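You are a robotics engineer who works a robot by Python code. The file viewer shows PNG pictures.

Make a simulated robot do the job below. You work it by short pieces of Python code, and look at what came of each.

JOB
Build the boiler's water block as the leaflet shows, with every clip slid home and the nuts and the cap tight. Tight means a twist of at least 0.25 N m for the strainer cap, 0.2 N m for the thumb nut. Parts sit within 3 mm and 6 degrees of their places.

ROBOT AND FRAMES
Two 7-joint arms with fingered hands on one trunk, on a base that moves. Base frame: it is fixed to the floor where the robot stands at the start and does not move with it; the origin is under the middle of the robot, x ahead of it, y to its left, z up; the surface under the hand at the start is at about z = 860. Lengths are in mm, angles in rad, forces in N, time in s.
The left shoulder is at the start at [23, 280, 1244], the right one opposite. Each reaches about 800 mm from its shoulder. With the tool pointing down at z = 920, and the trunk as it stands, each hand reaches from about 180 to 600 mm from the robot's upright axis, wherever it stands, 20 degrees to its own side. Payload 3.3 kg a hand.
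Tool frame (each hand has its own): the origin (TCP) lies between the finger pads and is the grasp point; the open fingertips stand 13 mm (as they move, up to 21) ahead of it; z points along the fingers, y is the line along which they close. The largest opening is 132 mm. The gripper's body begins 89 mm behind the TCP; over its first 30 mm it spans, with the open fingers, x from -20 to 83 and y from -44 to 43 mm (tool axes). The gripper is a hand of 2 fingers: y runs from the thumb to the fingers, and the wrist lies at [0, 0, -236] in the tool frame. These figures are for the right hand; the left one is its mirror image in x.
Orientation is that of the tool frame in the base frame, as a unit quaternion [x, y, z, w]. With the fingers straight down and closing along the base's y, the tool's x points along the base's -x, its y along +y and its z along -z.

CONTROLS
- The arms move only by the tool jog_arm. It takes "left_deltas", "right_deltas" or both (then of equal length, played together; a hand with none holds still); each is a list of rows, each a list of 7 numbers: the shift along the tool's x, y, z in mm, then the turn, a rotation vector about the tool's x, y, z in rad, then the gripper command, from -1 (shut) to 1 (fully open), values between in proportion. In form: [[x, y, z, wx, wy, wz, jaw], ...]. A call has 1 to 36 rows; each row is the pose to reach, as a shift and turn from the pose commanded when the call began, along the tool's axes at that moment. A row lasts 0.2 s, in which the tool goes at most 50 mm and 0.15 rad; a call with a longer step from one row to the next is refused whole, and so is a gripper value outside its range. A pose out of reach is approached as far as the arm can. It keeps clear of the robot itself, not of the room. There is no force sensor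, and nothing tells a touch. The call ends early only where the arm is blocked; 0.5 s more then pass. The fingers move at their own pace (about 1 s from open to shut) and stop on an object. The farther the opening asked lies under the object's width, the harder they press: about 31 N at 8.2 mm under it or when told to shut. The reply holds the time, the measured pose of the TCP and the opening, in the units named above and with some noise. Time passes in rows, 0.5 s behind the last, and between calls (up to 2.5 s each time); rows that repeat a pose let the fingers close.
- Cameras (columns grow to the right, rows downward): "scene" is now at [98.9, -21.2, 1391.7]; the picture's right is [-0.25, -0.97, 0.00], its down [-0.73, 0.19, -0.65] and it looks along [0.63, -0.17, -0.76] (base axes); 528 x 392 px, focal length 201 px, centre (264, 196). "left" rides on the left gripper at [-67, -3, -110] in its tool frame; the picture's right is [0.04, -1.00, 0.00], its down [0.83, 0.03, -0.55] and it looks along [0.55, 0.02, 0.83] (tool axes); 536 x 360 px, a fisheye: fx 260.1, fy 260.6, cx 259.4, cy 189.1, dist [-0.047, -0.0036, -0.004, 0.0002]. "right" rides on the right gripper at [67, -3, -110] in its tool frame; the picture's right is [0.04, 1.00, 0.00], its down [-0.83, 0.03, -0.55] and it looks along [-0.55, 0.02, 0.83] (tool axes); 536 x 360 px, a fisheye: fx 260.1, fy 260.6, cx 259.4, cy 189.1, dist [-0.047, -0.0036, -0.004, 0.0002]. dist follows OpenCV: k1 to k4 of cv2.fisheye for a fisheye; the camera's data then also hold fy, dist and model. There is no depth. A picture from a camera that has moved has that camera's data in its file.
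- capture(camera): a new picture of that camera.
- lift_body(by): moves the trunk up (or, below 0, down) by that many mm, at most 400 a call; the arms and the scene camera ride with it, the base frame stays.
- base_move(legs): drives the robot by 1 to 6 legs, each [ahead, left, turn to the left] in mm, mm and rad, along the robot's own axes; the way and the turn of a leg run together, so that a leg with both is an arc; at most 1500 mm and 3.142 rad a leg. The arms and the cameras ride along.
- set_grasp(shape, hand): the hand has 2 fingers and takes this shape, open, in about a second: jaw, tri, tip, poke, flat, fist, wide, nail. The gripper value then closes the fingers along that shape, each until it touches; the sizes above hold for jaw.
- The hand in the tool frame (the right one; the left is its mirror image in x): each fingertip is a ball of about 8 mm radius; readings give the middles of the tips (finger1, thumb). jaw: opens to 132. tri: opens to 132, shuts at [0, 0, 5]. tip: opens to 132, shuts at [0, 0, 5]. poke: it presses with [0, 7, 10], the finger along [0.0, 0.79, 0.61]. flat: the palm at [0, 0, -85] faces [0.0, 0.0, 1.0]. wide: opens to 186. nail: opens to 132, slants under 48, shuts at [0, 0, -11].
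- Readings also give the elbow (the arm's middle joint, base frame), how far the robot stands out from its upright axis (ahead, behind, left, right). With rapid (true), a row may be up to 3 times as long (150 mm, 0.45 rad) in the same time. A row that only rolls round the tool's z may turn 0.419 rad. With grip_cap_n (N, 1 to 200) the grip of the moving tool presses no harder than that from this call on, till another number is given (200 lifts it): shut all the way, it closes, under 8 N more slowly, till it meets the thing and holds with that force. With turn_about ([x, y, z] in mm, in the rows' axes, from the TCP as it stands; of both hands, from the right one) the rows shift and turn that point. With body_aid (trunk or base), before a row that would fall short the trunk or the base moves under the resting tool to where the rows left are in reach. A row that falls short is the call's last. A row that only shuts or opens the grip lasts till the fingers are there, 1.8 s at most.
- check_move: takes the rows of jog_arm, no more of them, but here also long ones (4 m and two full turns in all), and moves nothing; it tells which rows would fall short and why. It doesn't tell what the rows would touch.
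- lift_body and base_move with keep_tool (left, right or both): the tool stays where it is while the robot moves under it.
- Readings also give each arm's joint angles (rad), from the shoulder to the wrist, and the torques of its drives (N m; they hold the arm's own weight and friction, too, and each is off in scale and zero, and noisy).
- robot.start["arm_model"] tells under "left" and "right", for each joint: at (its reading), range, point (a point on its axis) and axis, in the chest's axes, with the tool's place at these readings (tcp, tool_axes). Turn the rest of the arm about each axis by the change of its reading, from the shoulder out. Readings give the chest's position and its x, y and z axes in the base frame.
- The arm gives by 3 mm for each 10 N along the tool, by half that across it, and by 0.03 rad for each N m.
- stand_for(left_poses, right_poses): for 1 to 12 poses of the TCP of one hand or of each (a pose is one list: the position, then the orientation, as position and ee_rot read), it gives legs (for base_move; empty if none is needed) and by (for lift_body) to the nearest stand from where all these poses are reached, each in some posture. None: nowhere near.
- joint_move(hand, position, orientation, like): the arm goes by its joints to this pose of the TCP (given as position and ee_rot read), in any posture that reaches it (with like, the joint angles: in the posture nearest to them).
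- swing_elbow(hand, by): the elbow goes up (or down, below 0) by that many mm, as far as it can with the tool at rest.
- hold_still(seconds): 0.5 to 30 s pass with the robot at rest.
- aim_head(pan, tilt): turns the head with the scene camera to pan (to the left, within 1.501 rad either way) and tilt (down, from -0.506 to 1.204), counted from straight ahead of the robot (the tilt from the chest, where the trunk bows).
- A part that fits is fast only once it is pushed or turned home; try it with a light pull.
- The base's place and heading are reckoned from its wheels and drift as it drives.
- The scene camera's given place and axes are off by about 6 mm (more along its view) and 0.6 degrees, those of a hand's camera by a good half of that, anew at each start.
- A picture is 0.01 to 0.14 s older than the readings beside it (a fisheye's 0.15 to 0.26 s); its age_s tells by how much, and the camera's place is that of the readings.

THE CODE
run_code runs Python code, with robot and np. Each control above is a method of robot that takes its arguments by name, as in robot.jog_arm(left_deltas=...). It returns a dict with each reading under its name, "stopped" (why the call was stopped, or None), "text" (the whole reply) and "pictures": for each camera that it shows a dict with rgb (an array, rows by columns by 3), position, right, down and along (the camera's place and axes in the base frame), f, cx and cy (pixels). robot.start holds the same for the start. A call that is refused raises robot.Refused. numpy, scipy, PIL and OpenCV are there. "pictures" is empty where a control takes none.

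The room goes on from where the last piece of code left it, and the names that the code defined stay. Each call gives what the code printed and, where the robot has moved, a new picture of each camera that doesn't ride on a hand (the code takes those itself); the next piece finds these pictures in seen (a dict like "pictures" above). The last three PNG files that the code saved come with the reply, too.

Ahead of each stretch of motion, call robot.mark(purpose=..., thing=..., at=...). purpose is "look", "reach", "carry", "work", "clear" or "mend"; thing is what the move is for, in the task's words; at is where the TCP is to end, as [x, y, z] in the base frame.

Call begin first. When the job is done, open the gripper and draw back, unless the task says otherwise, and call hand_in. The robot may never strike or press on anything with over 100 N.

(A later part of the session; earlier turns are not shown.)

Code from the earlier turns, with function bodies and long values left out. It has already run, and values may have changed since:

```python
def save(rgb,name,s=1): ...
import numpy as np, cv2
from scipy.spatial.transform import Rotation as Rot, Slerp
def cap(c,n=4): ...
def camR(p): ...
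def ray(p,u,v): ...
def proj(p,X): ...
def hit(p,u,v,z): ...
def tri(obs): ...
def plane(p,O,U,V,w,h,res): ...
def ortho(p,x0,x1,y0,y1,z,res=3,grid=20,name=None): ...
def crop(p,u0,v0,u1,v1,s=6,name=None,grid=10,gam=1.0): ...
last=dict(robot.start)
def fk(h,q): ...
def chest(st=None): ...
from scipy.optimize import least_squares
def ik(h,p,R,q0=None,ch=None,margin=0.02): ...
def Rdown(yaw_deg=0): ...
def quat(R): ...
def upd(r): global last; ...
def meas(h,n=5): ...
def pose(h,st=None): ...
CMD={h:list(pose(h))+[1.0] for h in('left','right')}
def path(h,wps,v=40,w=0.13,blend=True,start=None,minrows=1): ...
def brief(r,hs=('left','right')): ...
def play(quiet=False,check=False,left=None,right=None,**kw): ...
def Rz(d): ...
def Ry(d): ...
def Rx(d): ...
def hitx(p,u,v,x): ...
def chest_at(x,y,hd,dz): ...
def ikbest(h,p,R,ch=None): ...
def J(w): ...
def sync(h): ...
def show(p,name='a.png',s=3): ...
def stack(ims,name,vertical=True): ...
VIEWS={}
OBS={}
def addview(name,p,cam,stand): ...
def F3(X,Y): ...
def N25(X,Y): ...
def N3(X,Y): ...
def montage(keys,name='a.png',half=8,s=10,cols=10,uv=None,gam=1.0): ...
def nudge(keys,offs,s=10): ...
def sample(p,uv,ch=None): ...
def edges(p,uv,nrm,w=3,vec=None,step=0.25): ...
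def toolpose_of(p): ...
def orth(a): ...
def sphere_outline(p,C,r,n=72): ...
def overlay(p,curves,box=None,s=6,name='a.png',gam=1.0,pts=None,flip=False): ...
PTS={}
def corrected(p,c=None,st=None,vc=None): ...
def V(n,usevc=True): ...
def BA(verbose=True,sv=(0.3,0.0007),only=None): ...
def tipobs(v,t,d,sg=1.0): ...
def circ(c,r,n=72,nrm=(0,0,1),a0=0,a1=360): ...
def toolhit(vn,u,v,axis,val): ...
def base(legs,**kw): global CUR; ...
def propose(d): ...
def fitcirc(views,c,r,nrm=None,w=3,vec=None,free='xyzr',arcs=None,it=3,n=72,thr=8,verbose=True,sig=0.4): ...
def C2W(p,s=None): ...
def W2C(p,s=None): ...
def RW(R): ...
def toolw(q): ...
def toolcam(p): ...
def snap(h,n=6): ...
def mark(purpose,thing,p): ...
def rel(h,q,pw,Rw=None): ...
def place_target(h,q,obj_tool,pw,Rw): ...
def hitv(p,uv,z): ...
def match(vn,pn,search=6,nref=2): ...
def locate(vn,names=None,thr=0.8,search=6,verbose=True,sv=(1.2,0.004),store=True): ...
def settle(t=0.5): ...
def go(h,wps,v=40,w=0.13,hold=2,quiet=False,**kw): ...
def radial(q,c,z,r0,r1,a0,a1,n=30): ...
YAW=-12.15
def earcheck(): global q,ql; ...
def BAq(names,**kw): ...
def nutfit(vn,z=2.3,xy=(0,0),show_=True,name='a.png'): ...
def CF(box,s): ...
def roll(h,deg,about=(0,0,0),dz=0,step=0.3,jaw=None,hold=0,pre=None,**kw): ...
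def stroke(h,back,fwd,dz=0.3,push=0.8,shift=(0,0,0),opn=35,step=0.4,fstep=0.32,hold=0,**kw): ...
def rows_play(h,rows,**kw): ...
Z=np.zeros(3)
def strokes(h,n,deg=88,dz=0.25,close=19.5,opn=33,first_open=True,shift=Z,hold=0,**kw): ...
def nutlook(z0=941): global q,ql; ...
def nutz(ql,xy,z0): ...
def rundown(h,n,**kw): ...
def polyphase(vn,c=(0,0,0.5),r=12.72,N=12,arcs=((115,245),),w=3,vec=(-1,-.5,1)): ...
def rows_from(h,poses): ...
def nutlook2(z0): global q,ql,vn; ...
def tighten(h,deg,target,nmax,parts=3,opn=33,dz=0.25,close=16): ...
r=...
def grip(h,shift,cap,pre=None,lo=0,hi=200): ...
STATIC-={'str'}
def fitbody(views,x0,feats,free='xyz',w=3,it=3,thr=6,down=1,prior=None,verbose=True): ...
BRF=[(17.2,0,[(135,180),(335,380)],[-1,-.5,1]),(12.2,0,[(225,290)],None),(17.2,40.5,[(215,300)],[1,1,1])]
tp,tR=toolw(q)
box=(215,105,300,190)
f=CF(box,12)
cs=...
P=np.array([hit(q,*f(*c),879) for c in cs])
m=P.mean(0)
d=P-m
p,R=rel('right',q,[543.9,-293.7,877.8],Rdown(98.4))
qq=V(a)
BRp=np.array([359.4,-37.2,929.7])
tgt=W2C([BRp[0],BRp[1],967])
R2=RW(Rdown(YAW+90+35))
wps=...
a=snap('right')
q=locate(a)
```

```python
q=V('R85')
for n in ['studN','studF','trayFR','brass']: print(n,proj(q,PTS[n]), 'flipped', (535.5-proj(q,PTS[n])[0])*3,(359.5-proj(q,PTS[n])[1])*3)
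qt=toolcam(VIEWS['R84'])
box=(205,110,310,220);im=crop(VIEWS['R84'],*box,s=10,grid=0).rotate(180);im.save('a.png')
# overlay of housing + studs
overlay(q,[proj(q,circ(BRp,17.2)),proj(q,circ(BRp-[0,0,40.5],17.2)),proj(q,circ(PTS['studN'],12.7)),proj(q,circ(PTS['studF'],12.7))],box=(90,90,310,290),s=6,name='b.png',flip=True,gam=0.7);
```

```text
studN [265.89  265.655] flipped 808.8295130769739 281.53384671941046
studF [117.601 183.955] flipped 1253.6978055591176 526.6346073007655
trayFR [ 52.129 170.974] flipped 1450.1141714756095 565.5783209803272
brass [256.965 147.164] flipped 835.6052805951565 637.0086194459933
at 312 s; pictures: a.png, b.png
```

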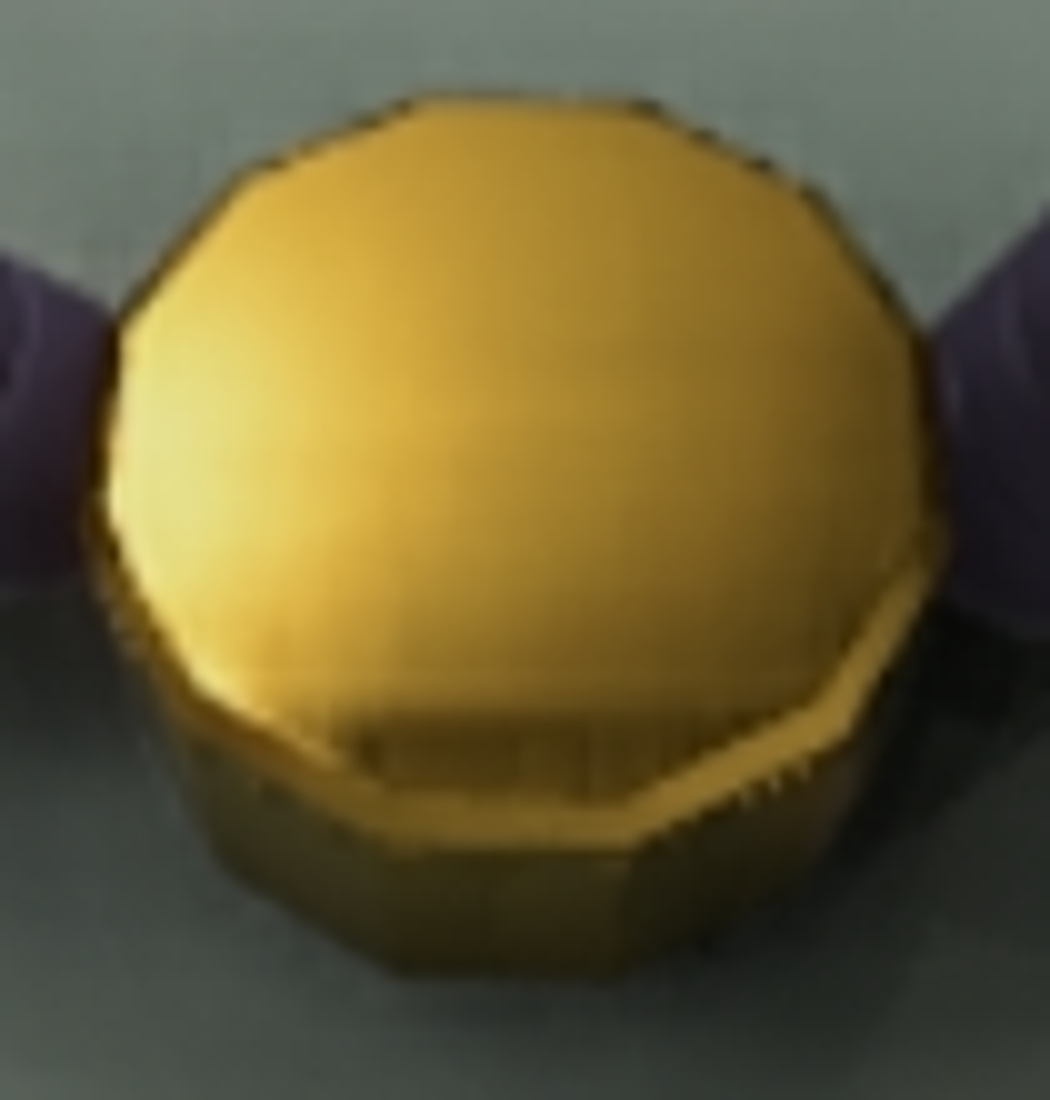

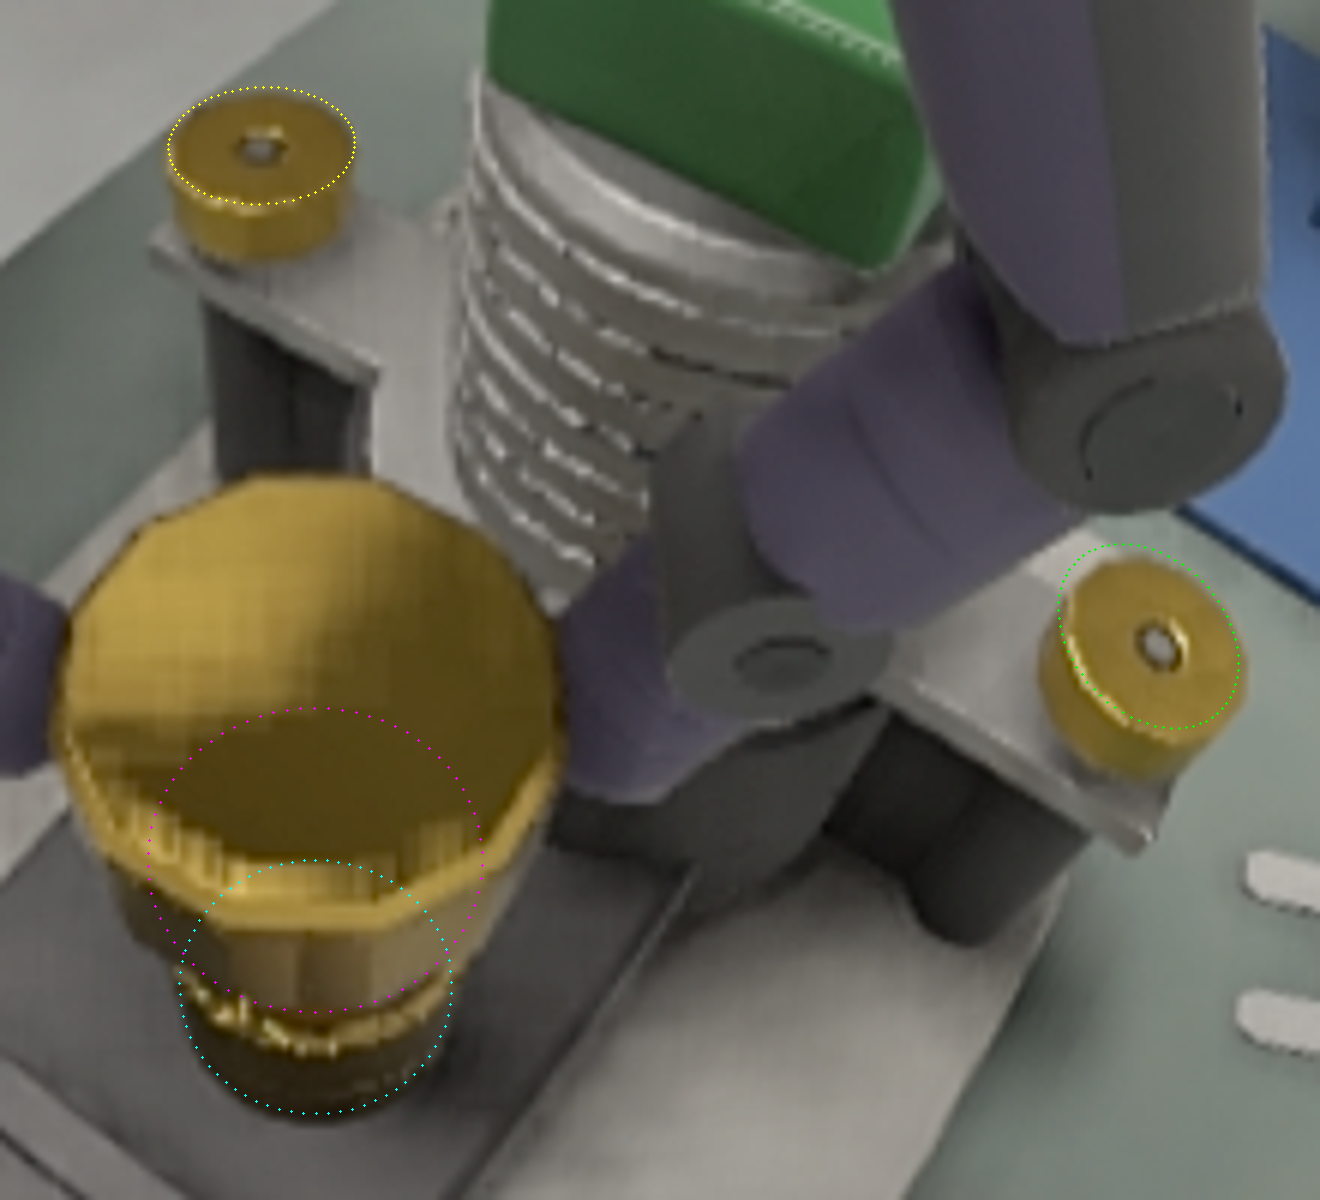

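```python
g=CF((90,90,310,290),6)
OBS[('R85','studN')]=g(258,149);OBS[('R85','studF')]=g(1157,648)
q=locate('R85',names=['studN','studF','trayFR'])
x,cv=fitbody([q],BRp,[(17.2,40.5,[(250,340)],[1,1,1])],free='xy',down=-1,prior=[.3,.3,0,0,0])
print(toolw(q)[0])
f=CF(box,10)
top=[(425,102),(640,105),(812,200),(912,350),(922,545),(820,700),(630,805),(385,795),(195,680),(105,505),(122,335),(243,188)]
U=np.array([f(*c) for c in top])
def capP(x,r,dz,ks):
    Rm=Rot.from_rotvec([x[3],x[4],0]).as_matrix();a=np.radians(x[5]+30*np.array(ks))
    return x[:3]+np.c_[r*np.cos(a),r*np.sin(a),np.full(len(a),dz)]@Rm.T
P0=np.array([hit(qt,*u,-2) for u in U]);print(np.degrees(np.arctan2(P0[:,1],P0[:,0])).round())
for sg in(1,-1):
  a0=np.degrees(np.arctan2(P0[0,1],P0[0,0]))
  F=lambda x:np.r_[(proj(qt,capP(x,19.65,0,sg*np.arange(12)))-U).ravel(),(proj(qt,capP(x,21.4,19.5,sg*np.array([6,7])))-np.array([f(618,982),f(400,975)])).ravel()]
  s=least_squares(F,[0,0,-2,0,0,a0]);print(s.x.round(3),np.abs(s.fun).max())
```

```text
R85 corr [-0.4  2.4 -0.8] [-0.1  0.7  1.3] studF:0.1 studN:0.1 trayFR:0.1
body [359.91 -36.34 929.7 ] [0. 0.] 18:0.01
[358.514 -35.217 967.677]
[ 163. -160. -127.  -96.  -66.  -41.  -15.   12.   39.   67.   95.  127.]
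[  3.321  -0.369  -2.744  -0.002   0.001 164.713] 1.2442213678050393
[ -0.102  -0.222   4.925  -0.213  -3.927 369.126] 4.541253302808968
at 312 s; pictures: none, as the robot has not moved
```

```python
capt=np.array([3.3,-0.35,-2.7]);Rw=Rdown(YAW+90+38)
p,R=place_target('right',q,capt,[359.7,-36.6,931.5+19.5],Rw)
go('right',[(p+[0,0,6],R,-1),(p,R,-1)],v=8,hold=3)
a=snap('right');q=locate(a);print(toolw(q)[0]+toolw(q)[1]@capt)
overlay(q,[proj(q,circ(BRp,17.2)),proj(q,circ(BRp-[0,0,40.5],17.2)),proj(q,circ(PTS['studN'],12.7)),proj(q,circ(PTS['studF'],12.7))],box=(80,90,320,310),s=5,name='b.png',flip=True,gam=0.7);
```

```text
t=314.1 stopped=None
 right p=[358.7 -35.9 948.7] err=[-1.1  0.8  1.1] rot_err=[-0.007  0.002 -0.001] w=36.0 q=[ 1.91  0.05 -1.87  2.12 -1.17  0.14  0.02]
pic-reading [ 0.6 -2.2 -0. ]
R86
R86 corr [ 0.6  0.9 -1.2] [-0.2 -0.1  0.4] studN:0.1 trayFR:0.1
[360.351 -37.992 950.199]
at 314 s; pictures: scene, b.png
```

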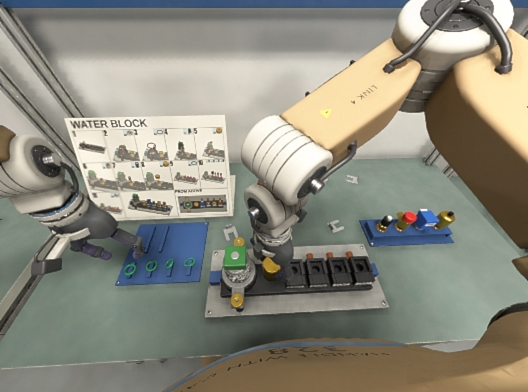

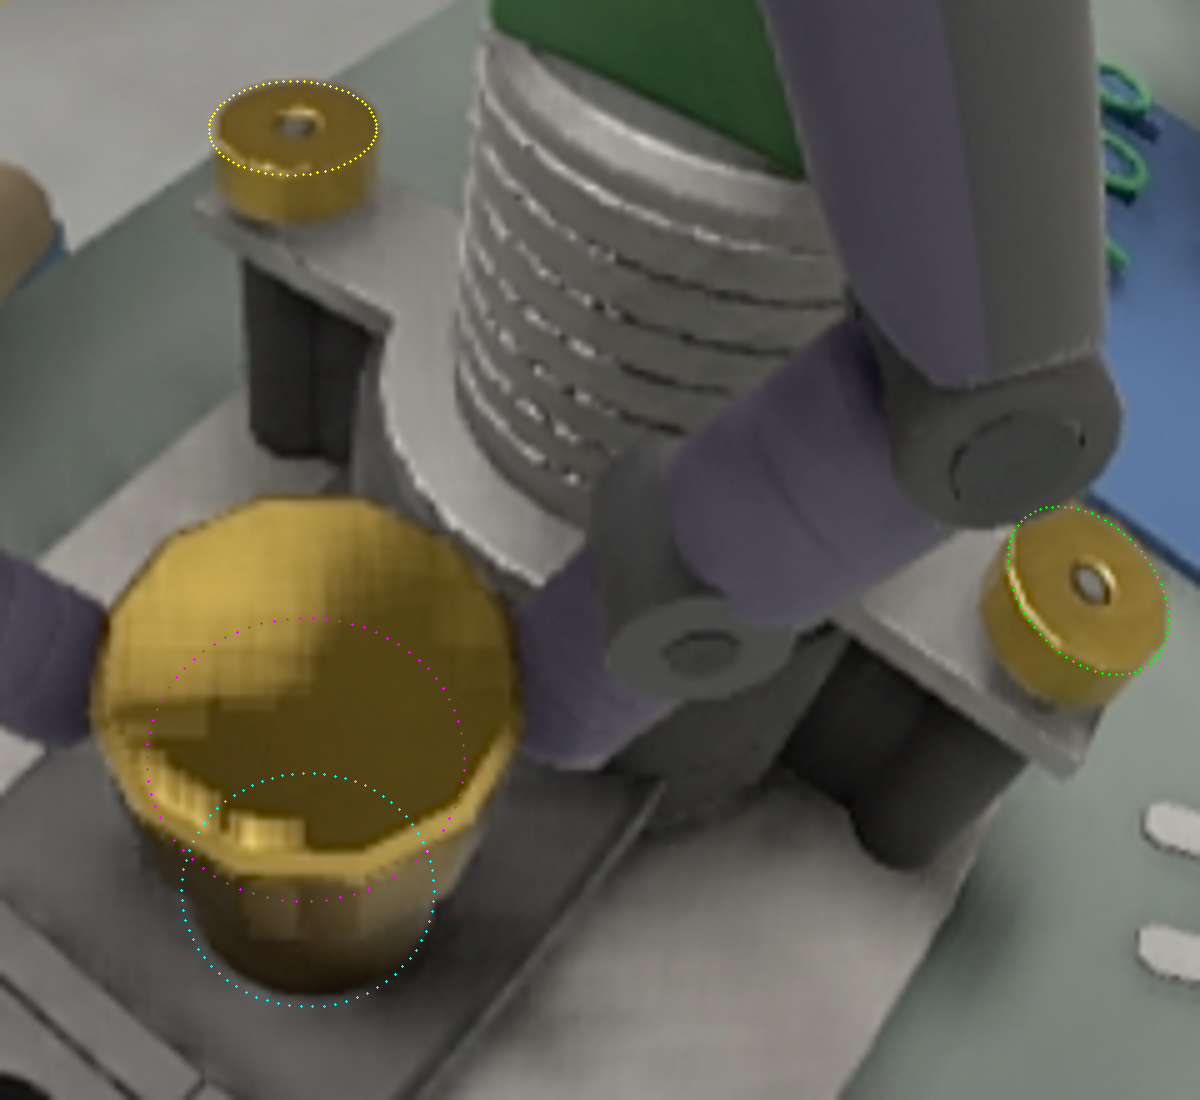

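```python
g=CF((80,90,320,310),5)
OBS[('R86','studN')]=g(297,125);OBS[('R86','studF')]=g(1091,582)
q=locate('R86',names=['studN','studF','trayFR','g1','g2'])
for n in ['R85','R86','R78']:
    qq=V(n);x,cv=fitbody([qq],BRp,[(17.2,40.5,[(250,340)] if n!='R78' else [(215,300)],[1,1,1])],free='xy',down=-1,prior=[.1,.1,0,0,0])
print(toolw(q)[0]+toolw(q)[1]@capt)
q78=locate('R78');x,cv=fitbody([q78],BRp,BRF[:1]+BRF[2:],free='xyz',down=-1)
print([k for k in OBS if k[1]=='studN'],[k for k in OBS if k[1]=='studF'])
```

```text
R86 corr [ 0.9 -0.3 -0.9] [1.1 1.  2.1] studF:0.3 studN:0.1 trayFR:0.3
body [359.91 -36.34 929.7 ] [0. 0.] 18:0.01
body [359.39 -36.74 929.7 ] [0. 0.] 16:-0.02
body [359.45 -36.93 929.7 ] [0. 0.] 17:0.03
[360.407 -39.135 950.539]
too few {}
body [359.39 -37.04 930.27] [0. 0.] 18:0.06 17:0.02
[('L2', 'studN'), ('L0', 'studN'), ('L6', 'studN'), ('L9', 'studN'), ('L10', 'studN'), ('L11', 'studN'), ('L14', 'studN'), ('L15', 'studN'), ('L16', 'studN'), ('L17', 'studN'), ('R85', 'studN'), ('R86', 'studN')] [('L0', 'studF'), ('L3', 'studF'), ('R3', 'studF'), ('L6', 'studF'), ('R27', 'studF'), ('R85', 'studF'), ('R86', 'studF')]
at 314 s; pictures: none, as the robot has not moved
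```

```python
p,R=place_target('right',q,capt,[359.4,-37.0,950.0],Rdown(YAW+90+38))
print(p-CMD['right'][0])
play(right=[[p,R,-1]]*2+[[p-[0,0,k],R,-1] for k in(1.5,3,4.5,6,6,6)])
a=snap('right');q=locate(a,names=['studN','studF','trayFR']);print(toolw(q)[0]+toolw(q)[1]@capt, last['right_joint torques'])
def capfit(vn,x0=(3.3,-.4,-2.7,0,0,164.7),r=19.65,w=2.5):
    qt=toolcam(VIEWS[vn]);x=np.array(x0,float)
    def pts(x,rr):
        C=capP(x,rr,0,np.arange(13));return np.vstack([C[i]+(C[i+1]-C[i])*t for i in range(12) for t in(.25,.5,.75)])
    return proj(qt,pts(x,r))
overlay(q,[capfit(a),proj(q,circ(BRp-[0,0,40.5],17.2)),proj(q,circ(PTS['studN'],12.7)),proj(q,circ(PTS['studF'],12.7))],box=(80,90,320,310),s=5,name='b.png',flip=True,gam=0.7);
```

```text
[-0.998  2.137 -0.542]
t=315.8 stopped=None
 right p=[358.5 -34.7 942.6] err=[-0.3 -0.2  1.5] rot_err=[-0.002 -0.001 -0.004] w=35.8 q=[ 1.9   0.04 -1.87  2.12 -1.16  0.11  0.03]
pic-reading [-1.  -0.9  1.7]
R87
R87 corr [ 0.6  0.3 -0.7] [ 0.8 -0.6  2.4] studF:0.1 studN:0.0 trayFR:0.2
[359.237 -36.754 945.455] [10.45, 2.1, 4.59, -0.08, 0.28, -0.21, 0.05]
at 316 s; pictures: scene, b.png
```

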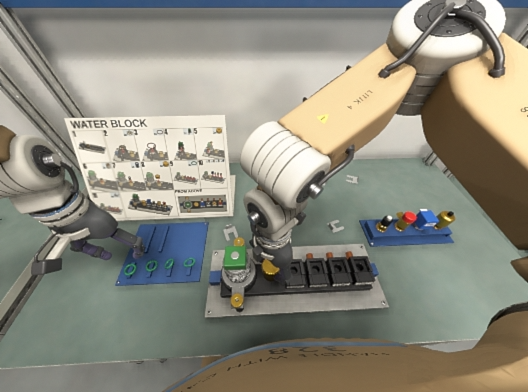

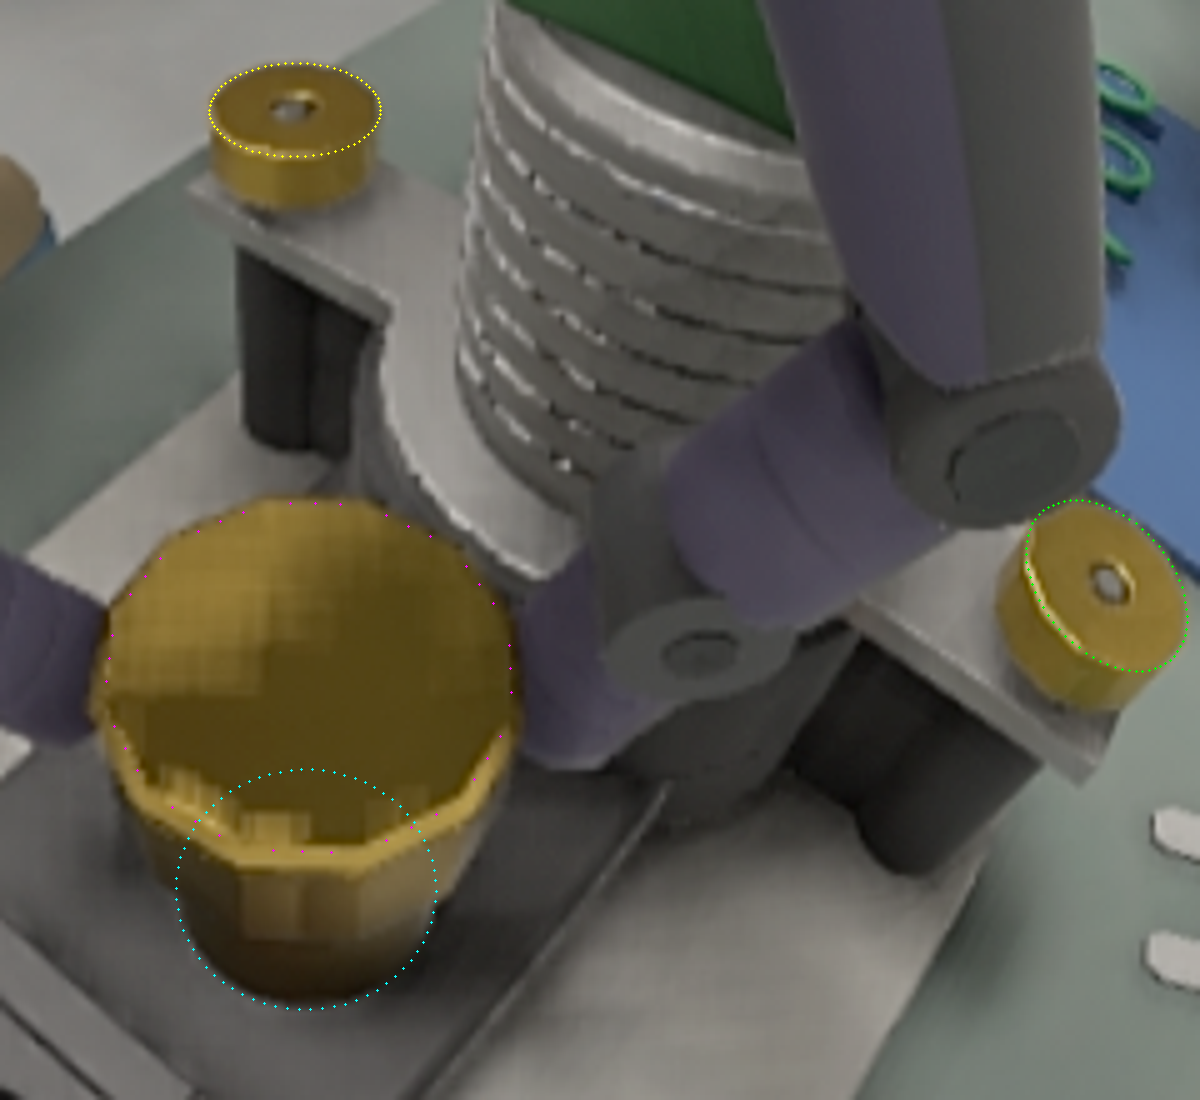

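```python
p,R,_=CMD['right']
play(right=[[p-[0,0,k],R,-1] for k in(1.5,3,3,3)])
a=snap('right');q=locate(a,names=['studN','studF','trayFR']);print(toolw(q)[0]+toolw(q)[1]@capt, last['right_joint torques'])
def capfit2(vn,x0=(3.3,-.4,-2.7,0,0,164.7),free='xyzabt',w=2.5,verbose=True):
    qt=toolcam(VIEWS[vn]);x=np.array(x0,float)
    def pts(x,rr,dz,faces):
        C=capP(x,rr,dz,np.arange(13));return np.vstack([C[i]+(C[i+1]-C[i])*t for i in faces for t in(.2,.35,.5,.65,.8)])
    return qt,pts
overlay(q,[capfit(a),proj(q,circ(BRp-[0,0,40.5],17.2)),proj(q,circ(PTS['studN'],12.7)),proj(q,circ(PTS['studF'],12.7))],box=(190,100,330,220),s=9,name='b.png',flip=True,gam=0.7);
```

```text
t=316.7 stopped=None
 right p=[358.6 -33.9 943.4] err=[-0.2  0.6  5.3] rot_err=[-0.003 -0.003 -0.004] w=36.2 q=[ 1.9   0.04 -1.87  2.12 -1.17  0.11  0.03]
pic-reading [ 0.5 -2.5 -0.3]
R88
R88 corr [ 0.2  0.9 -1.6] [ 1.3 -1.2  3.3] studF:0.1 studN:0.1 trayFR:0.2
[359.731 -36.184 944.35 ] [9.2, 1.66, 4.27, -0.5, 0.67, -0.63, 0.03]
at 317 s; pictures: scene, b.png
```

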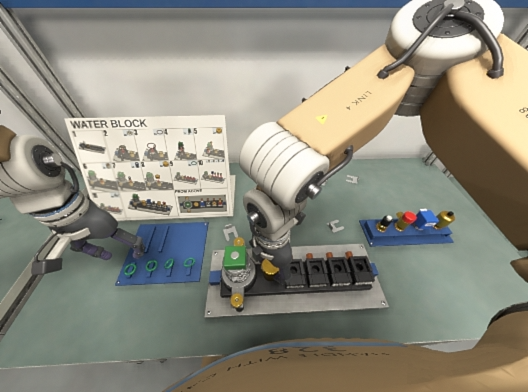

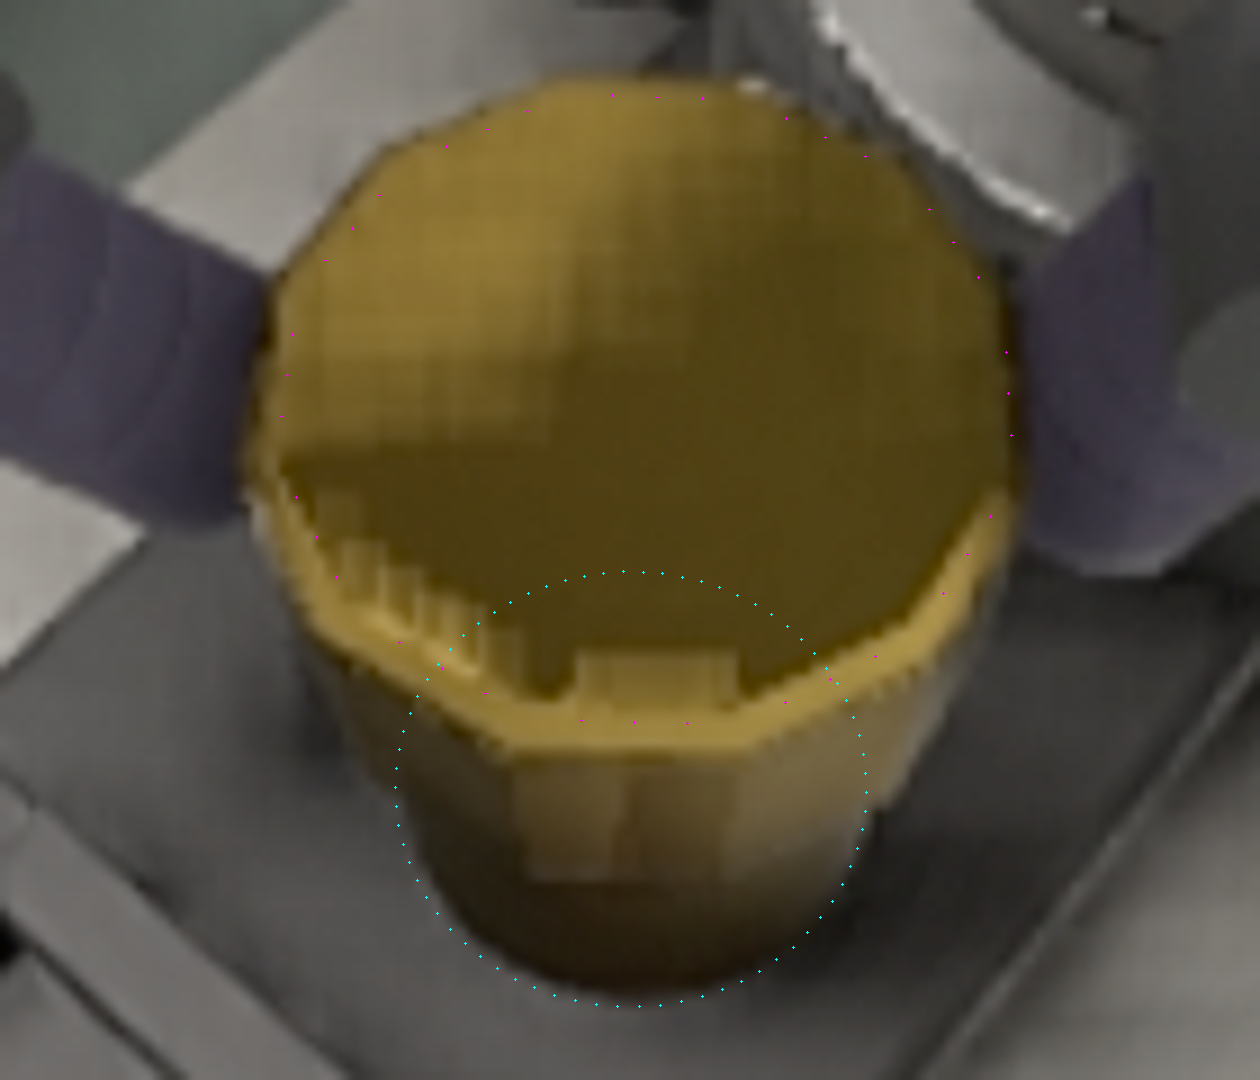

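```python
mark('work','strainer cap',CMD['right'][0])
r=roll('right',83,about=[3.3,-0.35,0],dz=-1.0,step=17)
brief(r,['right']);print(last['right_joint torques'])
a=snap('right');q=locate(a,names=['studN','studF','trayFR','scrNL','scrFL']);print(toolw(q)[0]+toolw(q)[1]@capt)
overlay(q,[capfit(a),proj(q,circ(BRp-[0,0,40.5],17.2)),proj(q,circ(PTS['studN'],12.7)),proj(q,circ(PTS['studF'],12.7))],box=(150,60,450,310),s=4,name='b.png',flip=True,gam=0.7);
```

```text
Traceback (most recent call last):
  File "code109", line 2, in <module>
    r=roll('right',83,about=[3.3,-0.35,0],dz=-1.0,step=17)
  File "code61", line 7, in roll
    r=robot.jog_arm(**{h+'_deltas':rows},turn_about=[float(x) for x in about],**kw);upd(r)
Refused: row 1 steps farther than a row can; nothing moved
at 317 s; pictures: scene
```

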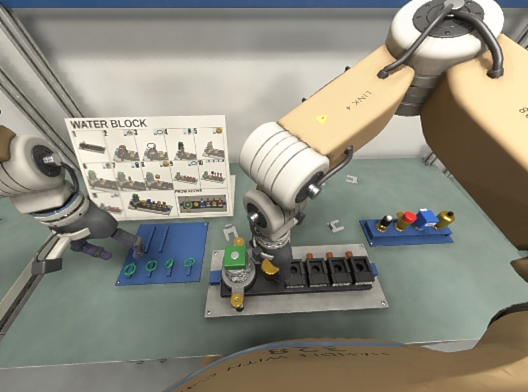

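```python
r=roll('right',83,about=[3.3,-0.35,0],dz=-1.0,step=8.4)
brief(r,['right']);print(last['right_joint torques'])
a=snap('right');q=locate(a,names=['studN','studF','trayFR','scrNL','scrFL']);print(toolw(q)[0]+toolw(q)[1]@capt)
overlay(q,[capfit(a),proj(q,circ(BRp-[0,0,40.5],17.2)),proj(q,circ(PTS['studN'],12.7)),proj(q,circ(PTS['studF'],12.7))],box=(150,60,450,310),s=4,name='b.png',flip=True,gam=0.7);
```

```text
Traceback (most recent call last):
  File "code110", line 1, in <module>
    r=roll('right',83,about=[3.3,-0.35,0],dz=-1.0,step=8.4)
  File "code61", line 7, in roll
    r=robot.jog_arm(**{h+'_deltas':rows},turn_about=[float(x) for x in about],**kw);upd(r)
Refused: row 1 steps farther than a row can; nothing moved
at 317 s; pictures: scene
```

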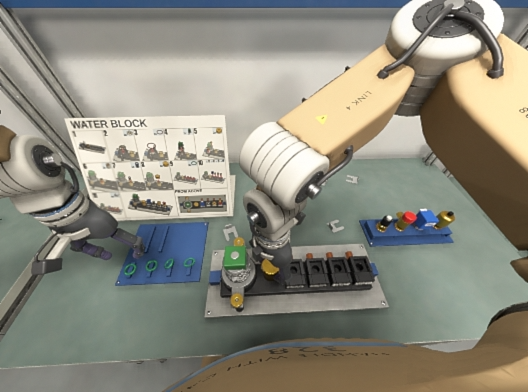

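```python
r=roll('right',83,about=[3.3,-0.35,0],dz=-1.0,step=0.21,hold=1)
brief(r,['right']);print(last['right_joint torques'])
a=snap('right');q=locate(a,names=['studN','studF','trayFR','scrNL','scrFL']);print(toolw(q)[0]+toolw(q)[1]@capt)
overlay(q,[capfit(a),proj(q,circ(BRp-[0,0,40.5],17.2)),proj(q,circ(PTS['studN'],12.7)),proj(q,circ(PTS['studF'],12.7))],box=(150,60,450,310),s=4,name='b.png',flip=True,gam=0.7);
```

```text
t=318.6 stopped=None
 right p=[363.4 -34.4 942.1] err=[0.2 0.9 3. ] rot_err=[-0.004 -0.002 -0.003] w=36.6 q=[ 1.87  0.05 -1.85  2.1  -1.21  0.11  1.45]
[9.49, 1.06, 4.43, -0.36, 0.45, -0.02, 0.05]
pic-reading [ 0.7 -2.   0.4]
R89
too few {}
[360.141 -36.573 944.97 ]
at 319 s; pictures: scene, b.png
```

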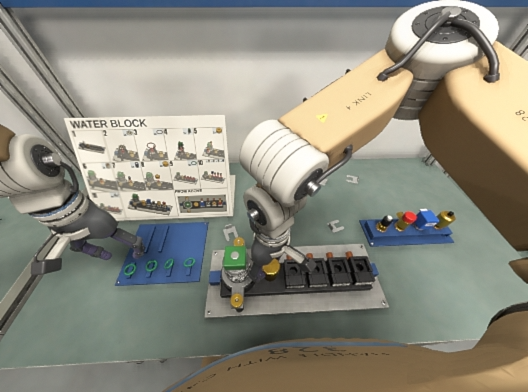

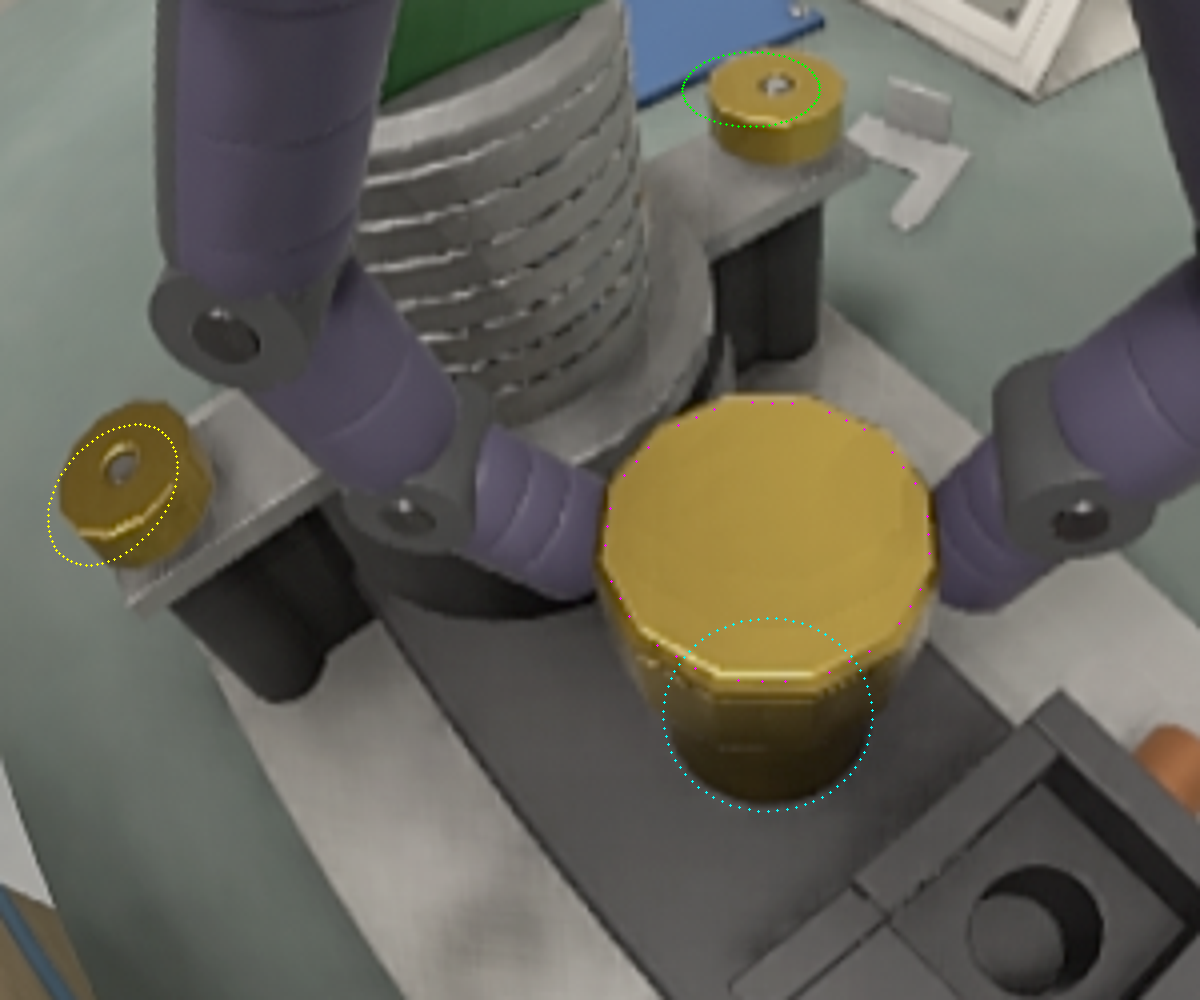

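```python
r=strokes('right',2,deg=90,dz=0.4,close=35.0,opn=51,shift=[3.0,-0.3,-0.5],hold=2,grip_cap_n=15)
a=snap('right');q=V(a)
def capfit3(vn,x0=(0,-.4,-5,0,0,164.7),free='xyzt',w=3):
    qt=toolcam(VIEWS[vn]);x=np.array(x0,float);idx=[i for i,ch in enumerate('xyzabt') if ch in free]
    def pts(x,dr=0):
        out=[]
        for rr,dz,faces in((19.9,0.2,(10,11,0,1,2)),(21.4,1.3,(4,5,6,7,8))):
            C=capP(x,rr+dr,dz,np.arange(14));out+=[C[i]+(C[i+1]-C[i])*t for i in faces for t in(.2,.35,.5,.65,.8)]
        return np.array(out)
    for it in range(4):
        uv=proj(qt,pts(x));d=proj(qt,pts(x,0.5))-uv;d/=np.linalg.norm(d,axis=1)[:,None]
        e,g=edges(qt,uv,d,w if it==0 else 1.5,None);ok=g>6
        def F(y):
            xx=x.copy();xx[idx]=y;return ((proj(qt,pts(xx))-e)*d).sum(1)[ok]
        s=least_squares(F,x[idx],loss='cauchy',f_scale=0.4);x[idx]=s.x
    tp,tR=toolw(V(vn));print(vn,'cap in tool',x.round(2),'world',(tp+tR@x[:3]).round(1),'n',ok.sum(),'med',np.median(np.abs(s.fun)).round(2))
    return x,proj(qt,pts(x))
for n,x0 in(('R84',(3.3,-.4,-2.7,0,0,164.7)),('R89',(3.3,-.4,-3.7,0,0,164.7))): capfit3(n,x0)
x,cv=capfit3(a)
overlay(q,[cv,proj(q,circ(BRp-[0,0,40.5],17.2)),proj(q,circ(PTS['studN'],12.7)),proj(q,circ(PTS['studF'],12.7))],box=(150,60,450,310),s=4,name='b.png',flip=True,gam=0.7);
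```

```text
Traceback (most recent call last):
  File "code113", line 1, in <module>
    r=strokes('right',2,deg=90,dz=0.4,close=35.0,opn=51,shift=[3.0,-0.3,-0.5],hold=2,grip_cap_n=15)
  File "code66", line 14, in strokes
    return rows_play(h,rows+[rows[-1]]*hold,**kw)
  File "code65", line 7, in rows_play
    r=robot.jog_arm(**{h+'_deltas':[[float(s[0]),float(s[1]),float(s[2]),0,0,float(np.radians(a)),float(j)] for s,a,j in rows]},**kw);upd(r)
Refused: row 2 steps farther than a row can; nothing moved
at 319 s; pictures: scene
```

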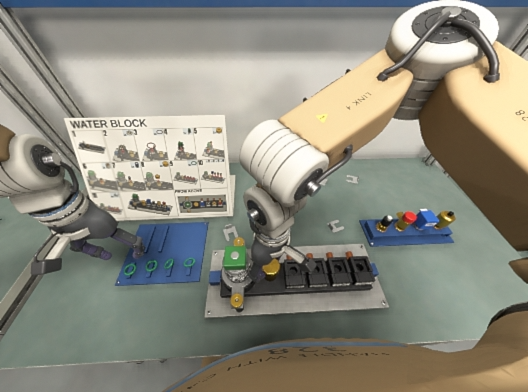

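```python
def strokes2(h,n,deg=90,dz=0.4,close=35,opn=51,shift=Z,hold=2,**kw):
    rows=[];s=np.zeros(3);sh=np.array(shift,float)
    for i in range(n):
        rows.append((s,0,J(opn)));s=s+sh+[0,0,dz];sh=0*sh
        rows.append((s,-8,J(opn)))
        for k in range(1,5): rows.append((s,-8-(deg-8)*k/4,J(opn)))
        rows.append((s,-deg,J(opn)))
        jc=J(close) if close else -1
        rows.append((s,-deg,jc))
        for f in(0.17,0.41,0.65,0.87,1): rows.append((s,-deg+deg*f,jc))
    return rows_play(h,rows+[rows[-1]]*hold,**kw)
r=strokes2('right',2,shift=[3.0,-0.3,-0.5],grip_cap_n=15)
a=snap('right');q=V(a)
def capfit3(vn,x0=(0,-.4,-5,0,0,164.7),free='xyzt',w=3):
    qt=toolcam(VIEWS[vn]);x=np.array(x0,float);idx=[i for i,ch in enumerate('xyzabt') if ch in free]
    def pts(x,dr=0):
        out=[]
        for rr,dz,faces in((19.9,0.2,(10,11,0,1,2)),(21.4,1.3,(4,5,6,7,8))):
            C=capP(x,rr+dr,dz,np.arange(14));out+=[C[i]+(C[i+1]-C[i])*t for i in faces for t in(.2,.35,.5,.65,.8)]
        return np.array(out)
    for it in range(4):
        uv=proj(qt,pts(x));d=proj(qt,pts(x,0.5))-uv;d/=np.linalg.norm(d,axis=1)[:,None]
        e,g=edges(qt,uv,d,w if it==0 else 1.5,None);ok=g>6
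        def F(y):
            xx=x.copy();xx[idx]=y;return ((proj(qt,pts(xx))-e)*d).sum(1)[ok]
        s=least_squares(F,x[idx],loss='cauchy',f_scale=0.4);x[idx]=s.x
    tp,tR=toolw(V(vn));print(vn,'cap in tool',x.round(2),'world',(tp+tR@x[:3]).round(1),'n',ok.sum(),'med',np.median(np.abs(s.fun)).round(2))
    return x,proj(qt,pts(x))
for n,x0 in(('R84',(3.3,-.4,-2.7,0,0,164.7)),('R89',(3.3,-.4,-3.7,0,0,164.7))): capfit3(n,x0)
x,cv=capfit3(a)
overlay(q,[cv,proj(q,circ(BRp-[0,0,40.5],17.2)),proj(q,circ(PTS['studN'],12.7)),proj(q,circ(PTS['studF'],12.7))],box=(150,60,450,310),s=4,name='b.png',flip=True,gam=0.7);
```

```text
t 327.6 z 940.1 err [ 0.  -0.2  1.3] yawerr -0.000 w 36.8 tq [10.79, 1.78, 5.08, -0.23, 0.41, 0.29, -0.02] q7 1.461 
pic-reading [-1.2 -0.6 -0.2]
R90
R84 cap in tool [  3.65  -0.27  -3.6    0.     0.   180.06] world [ 542.7 -295.4  881.2] n 35 med 0.35
R89 cap in tool [  2.69  -0.3   -3.27   0.     0.   163.42] world [360.6 -36.2 945.5] n 42 med 0.2
R90 cap in tool [ -0.22  -0.75  -5.3    0.     0.   166.75] world [359.8 -37.2 945.3] n 44 med 0.26
at 328 s; pictures: scene, b.png
```

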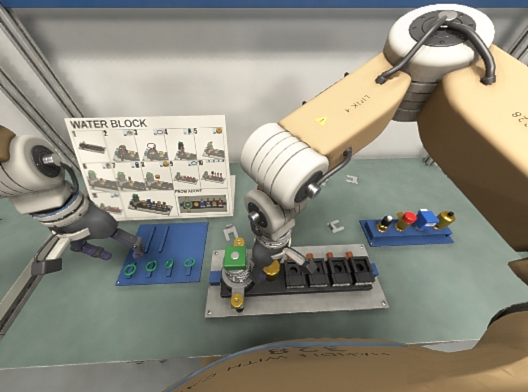

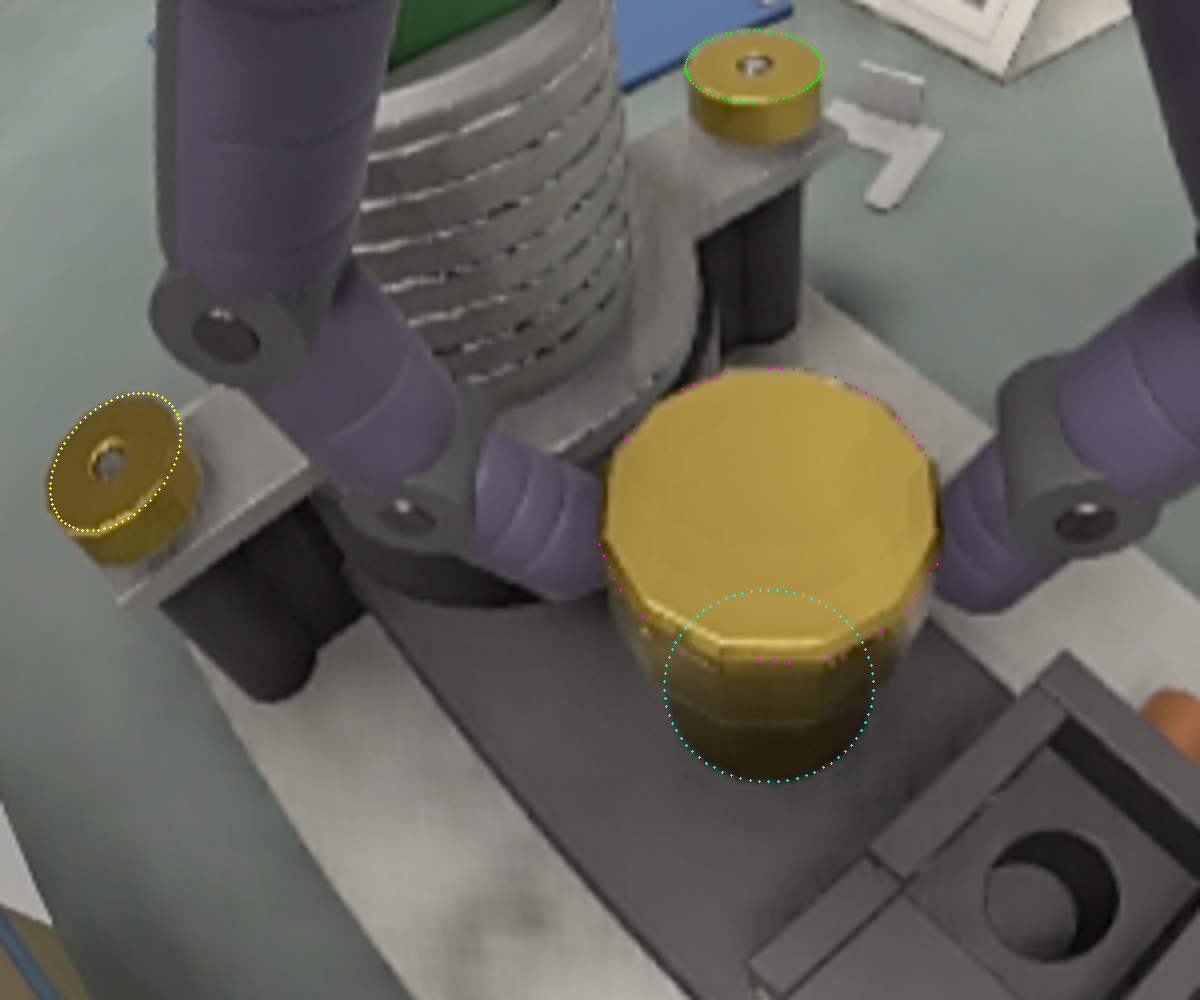

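```python
for k in range(2):
    r=strokes2('right',2,dz=0.3,grip_cap_n=15)
    a=snap('right');q=V(a);x,cv=capfit3(a,x)
    if last['right_joint torques'][6]>0.12: break
overlay(q,[cv,proj(q,circ(BRp-[0,0,40.5],17.2)),proj(q,circ(PTS['studN'],12.7)),proj(q,circ(PTS['studF'],12.7))],box=(150,60,450,310),s=4,name='b.png',flip=True,gam=0.7);
```

```text
t 336.6 z 938.7 err [-0.2  0.4  0.5] yawerr 0.005 w 36.9 tq [10.67, 0.91, 5.51, 0.44, 0.39, 0.49, 0.07] q7 1.463 
pic-reading [ 0.4 -1.1  0.8]
R91
R91 cap in tool [  0.11  -0.5   -4.86   0.     0.   152.39] world [359.9 -36.8 944. ] n 26 med 0.24
t 345.4 z 938.2 err [-0.1  0.1  0.6] yawerr -0.005 w 37.0 tq [11.6, 2.41, 5.63, -1.28, 0.47, -0.65, -0.01] q7 1.463 
pic-reading [ 0.9 -0.2  0.2]
R92
R92 cap in tool [  0.43  -0.18  -4.99   0.     0.   136.99] world [359.8 -36.6 943.3] n 39 med 0.31
at 345 s; pictures: scene, b.png
```

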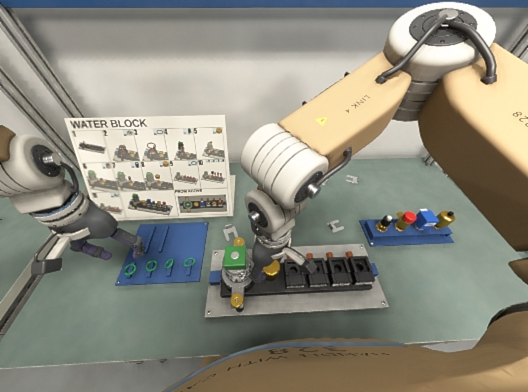

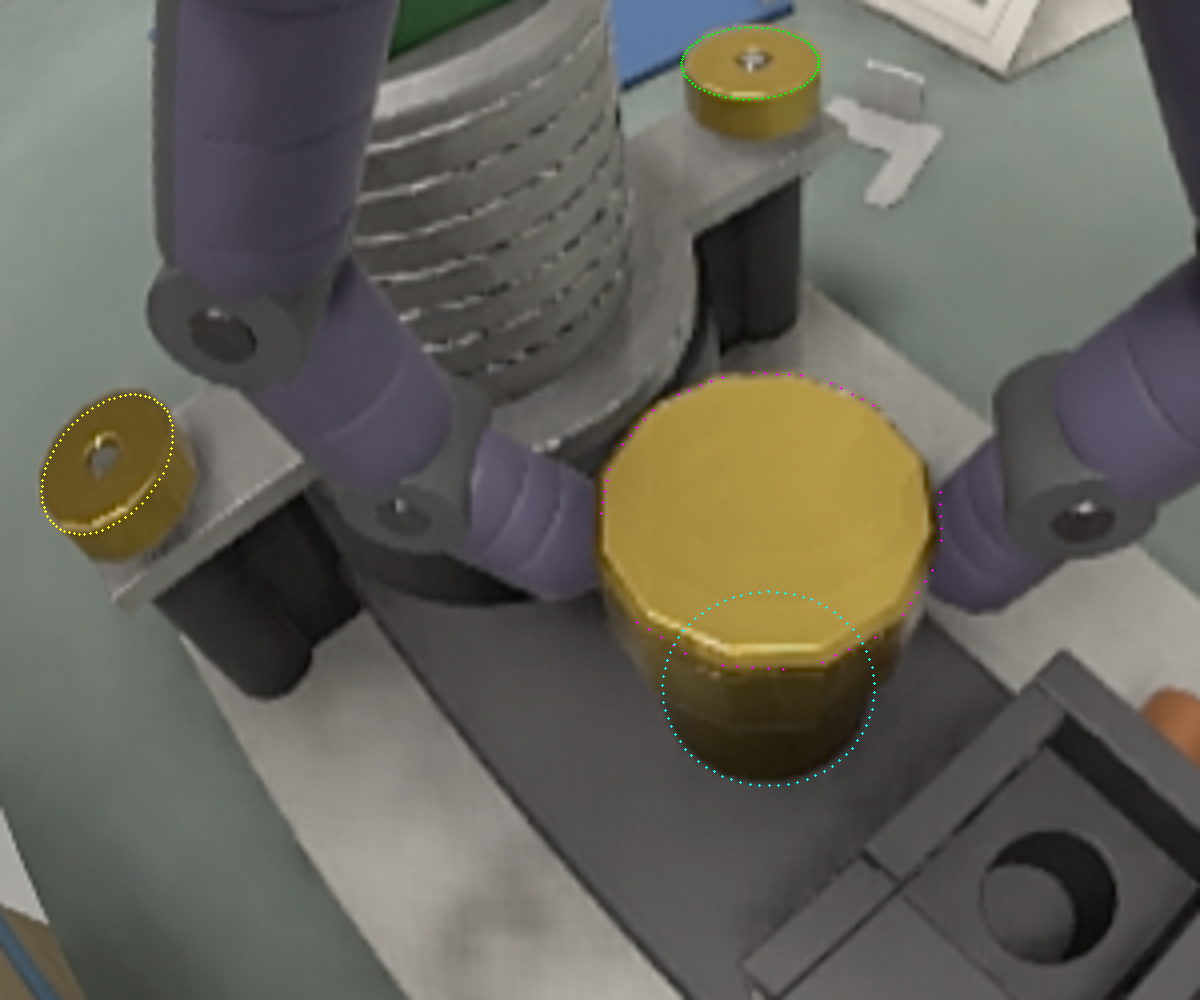

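```python
for k in range(4):
    r=strokes2('right',1,dz=0.3,grip_cap_n=15)
    a=snap('right');q=V(a);x[5]=(x[5]-150)%30+150;x,cv=capfit3(a,x)
    if last['right_joint torques'][6]>0.13: break
overlay(q,[cv,proj(q,circ(BRp-[0,0,40.5],17.2)),proj(q,circ(PTS['studN'],12.7)),proj(q,circ(PTS['studF'],12.7))],box=(150,60,450,310),s=4,name='b.png',flip=True,gam=0.7);
```

```text
t 350.6 z 937.7 err [0.1 0.5 0.4] yawerr 0.001 w 36.1 tq [12.0, 2.05, 6.3, -0.59, 0.53, -0.29, 0.02] q7 1.45 
pic-reading [ 0.6 -1.1  1.6]
R93
R93 cap in tool [  0.2   -0.6   -4.21   0.     0.   160.6 ] world [360.4 -36.9 942.7] n 42 med 0.27
t 355.7 z 937.2 err [0.1 0.  0.2] yawerr 0.001 w 36.5 tq [11.71, 2.12, 5.81, -0.38, 0.32, -0.17, -0.01] q7 1.461 
pic-reading [-1.3 -0.6  1.6]
R94
R94 cap in tool [  0.12  -0.1   -4.51   0.     0.   150.27] world [359.2 -36.7 942.5] n 40 med 0.23
t 361.4 z 937.2 err [-0.   0.7  0.5] yawerr 0.003 w 35.3 tq [11.39, 1.07, 6.19, 0.08, 0.81, 0.06, 0.05] q7 1.457 
pic-reading [-0.9 -0.1  0.5]
R95
R95 cap in tool [  0.46  -0.32  -4.25   0.     0.   143.37] world [359.1 -36.1 941.7] n 40 med 0.36
t 366.2 z 937.5 err [0.4 0.8 1.1] yawerr -0.003 w 36.3 tq [10.34, 1.28, 5.06, 0.38, 0.59, 0.6, 0.01] q7 1.463 
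pic-reading [-0.4 -1.2  1.2]
R96
R96 cap in tool [ -2.54  -0.25   0.87   0.     0.   170.84] world [362.3 -34.8 937.3] n 35 med 0.42
at 366 s; pictures: scene, b.png
```

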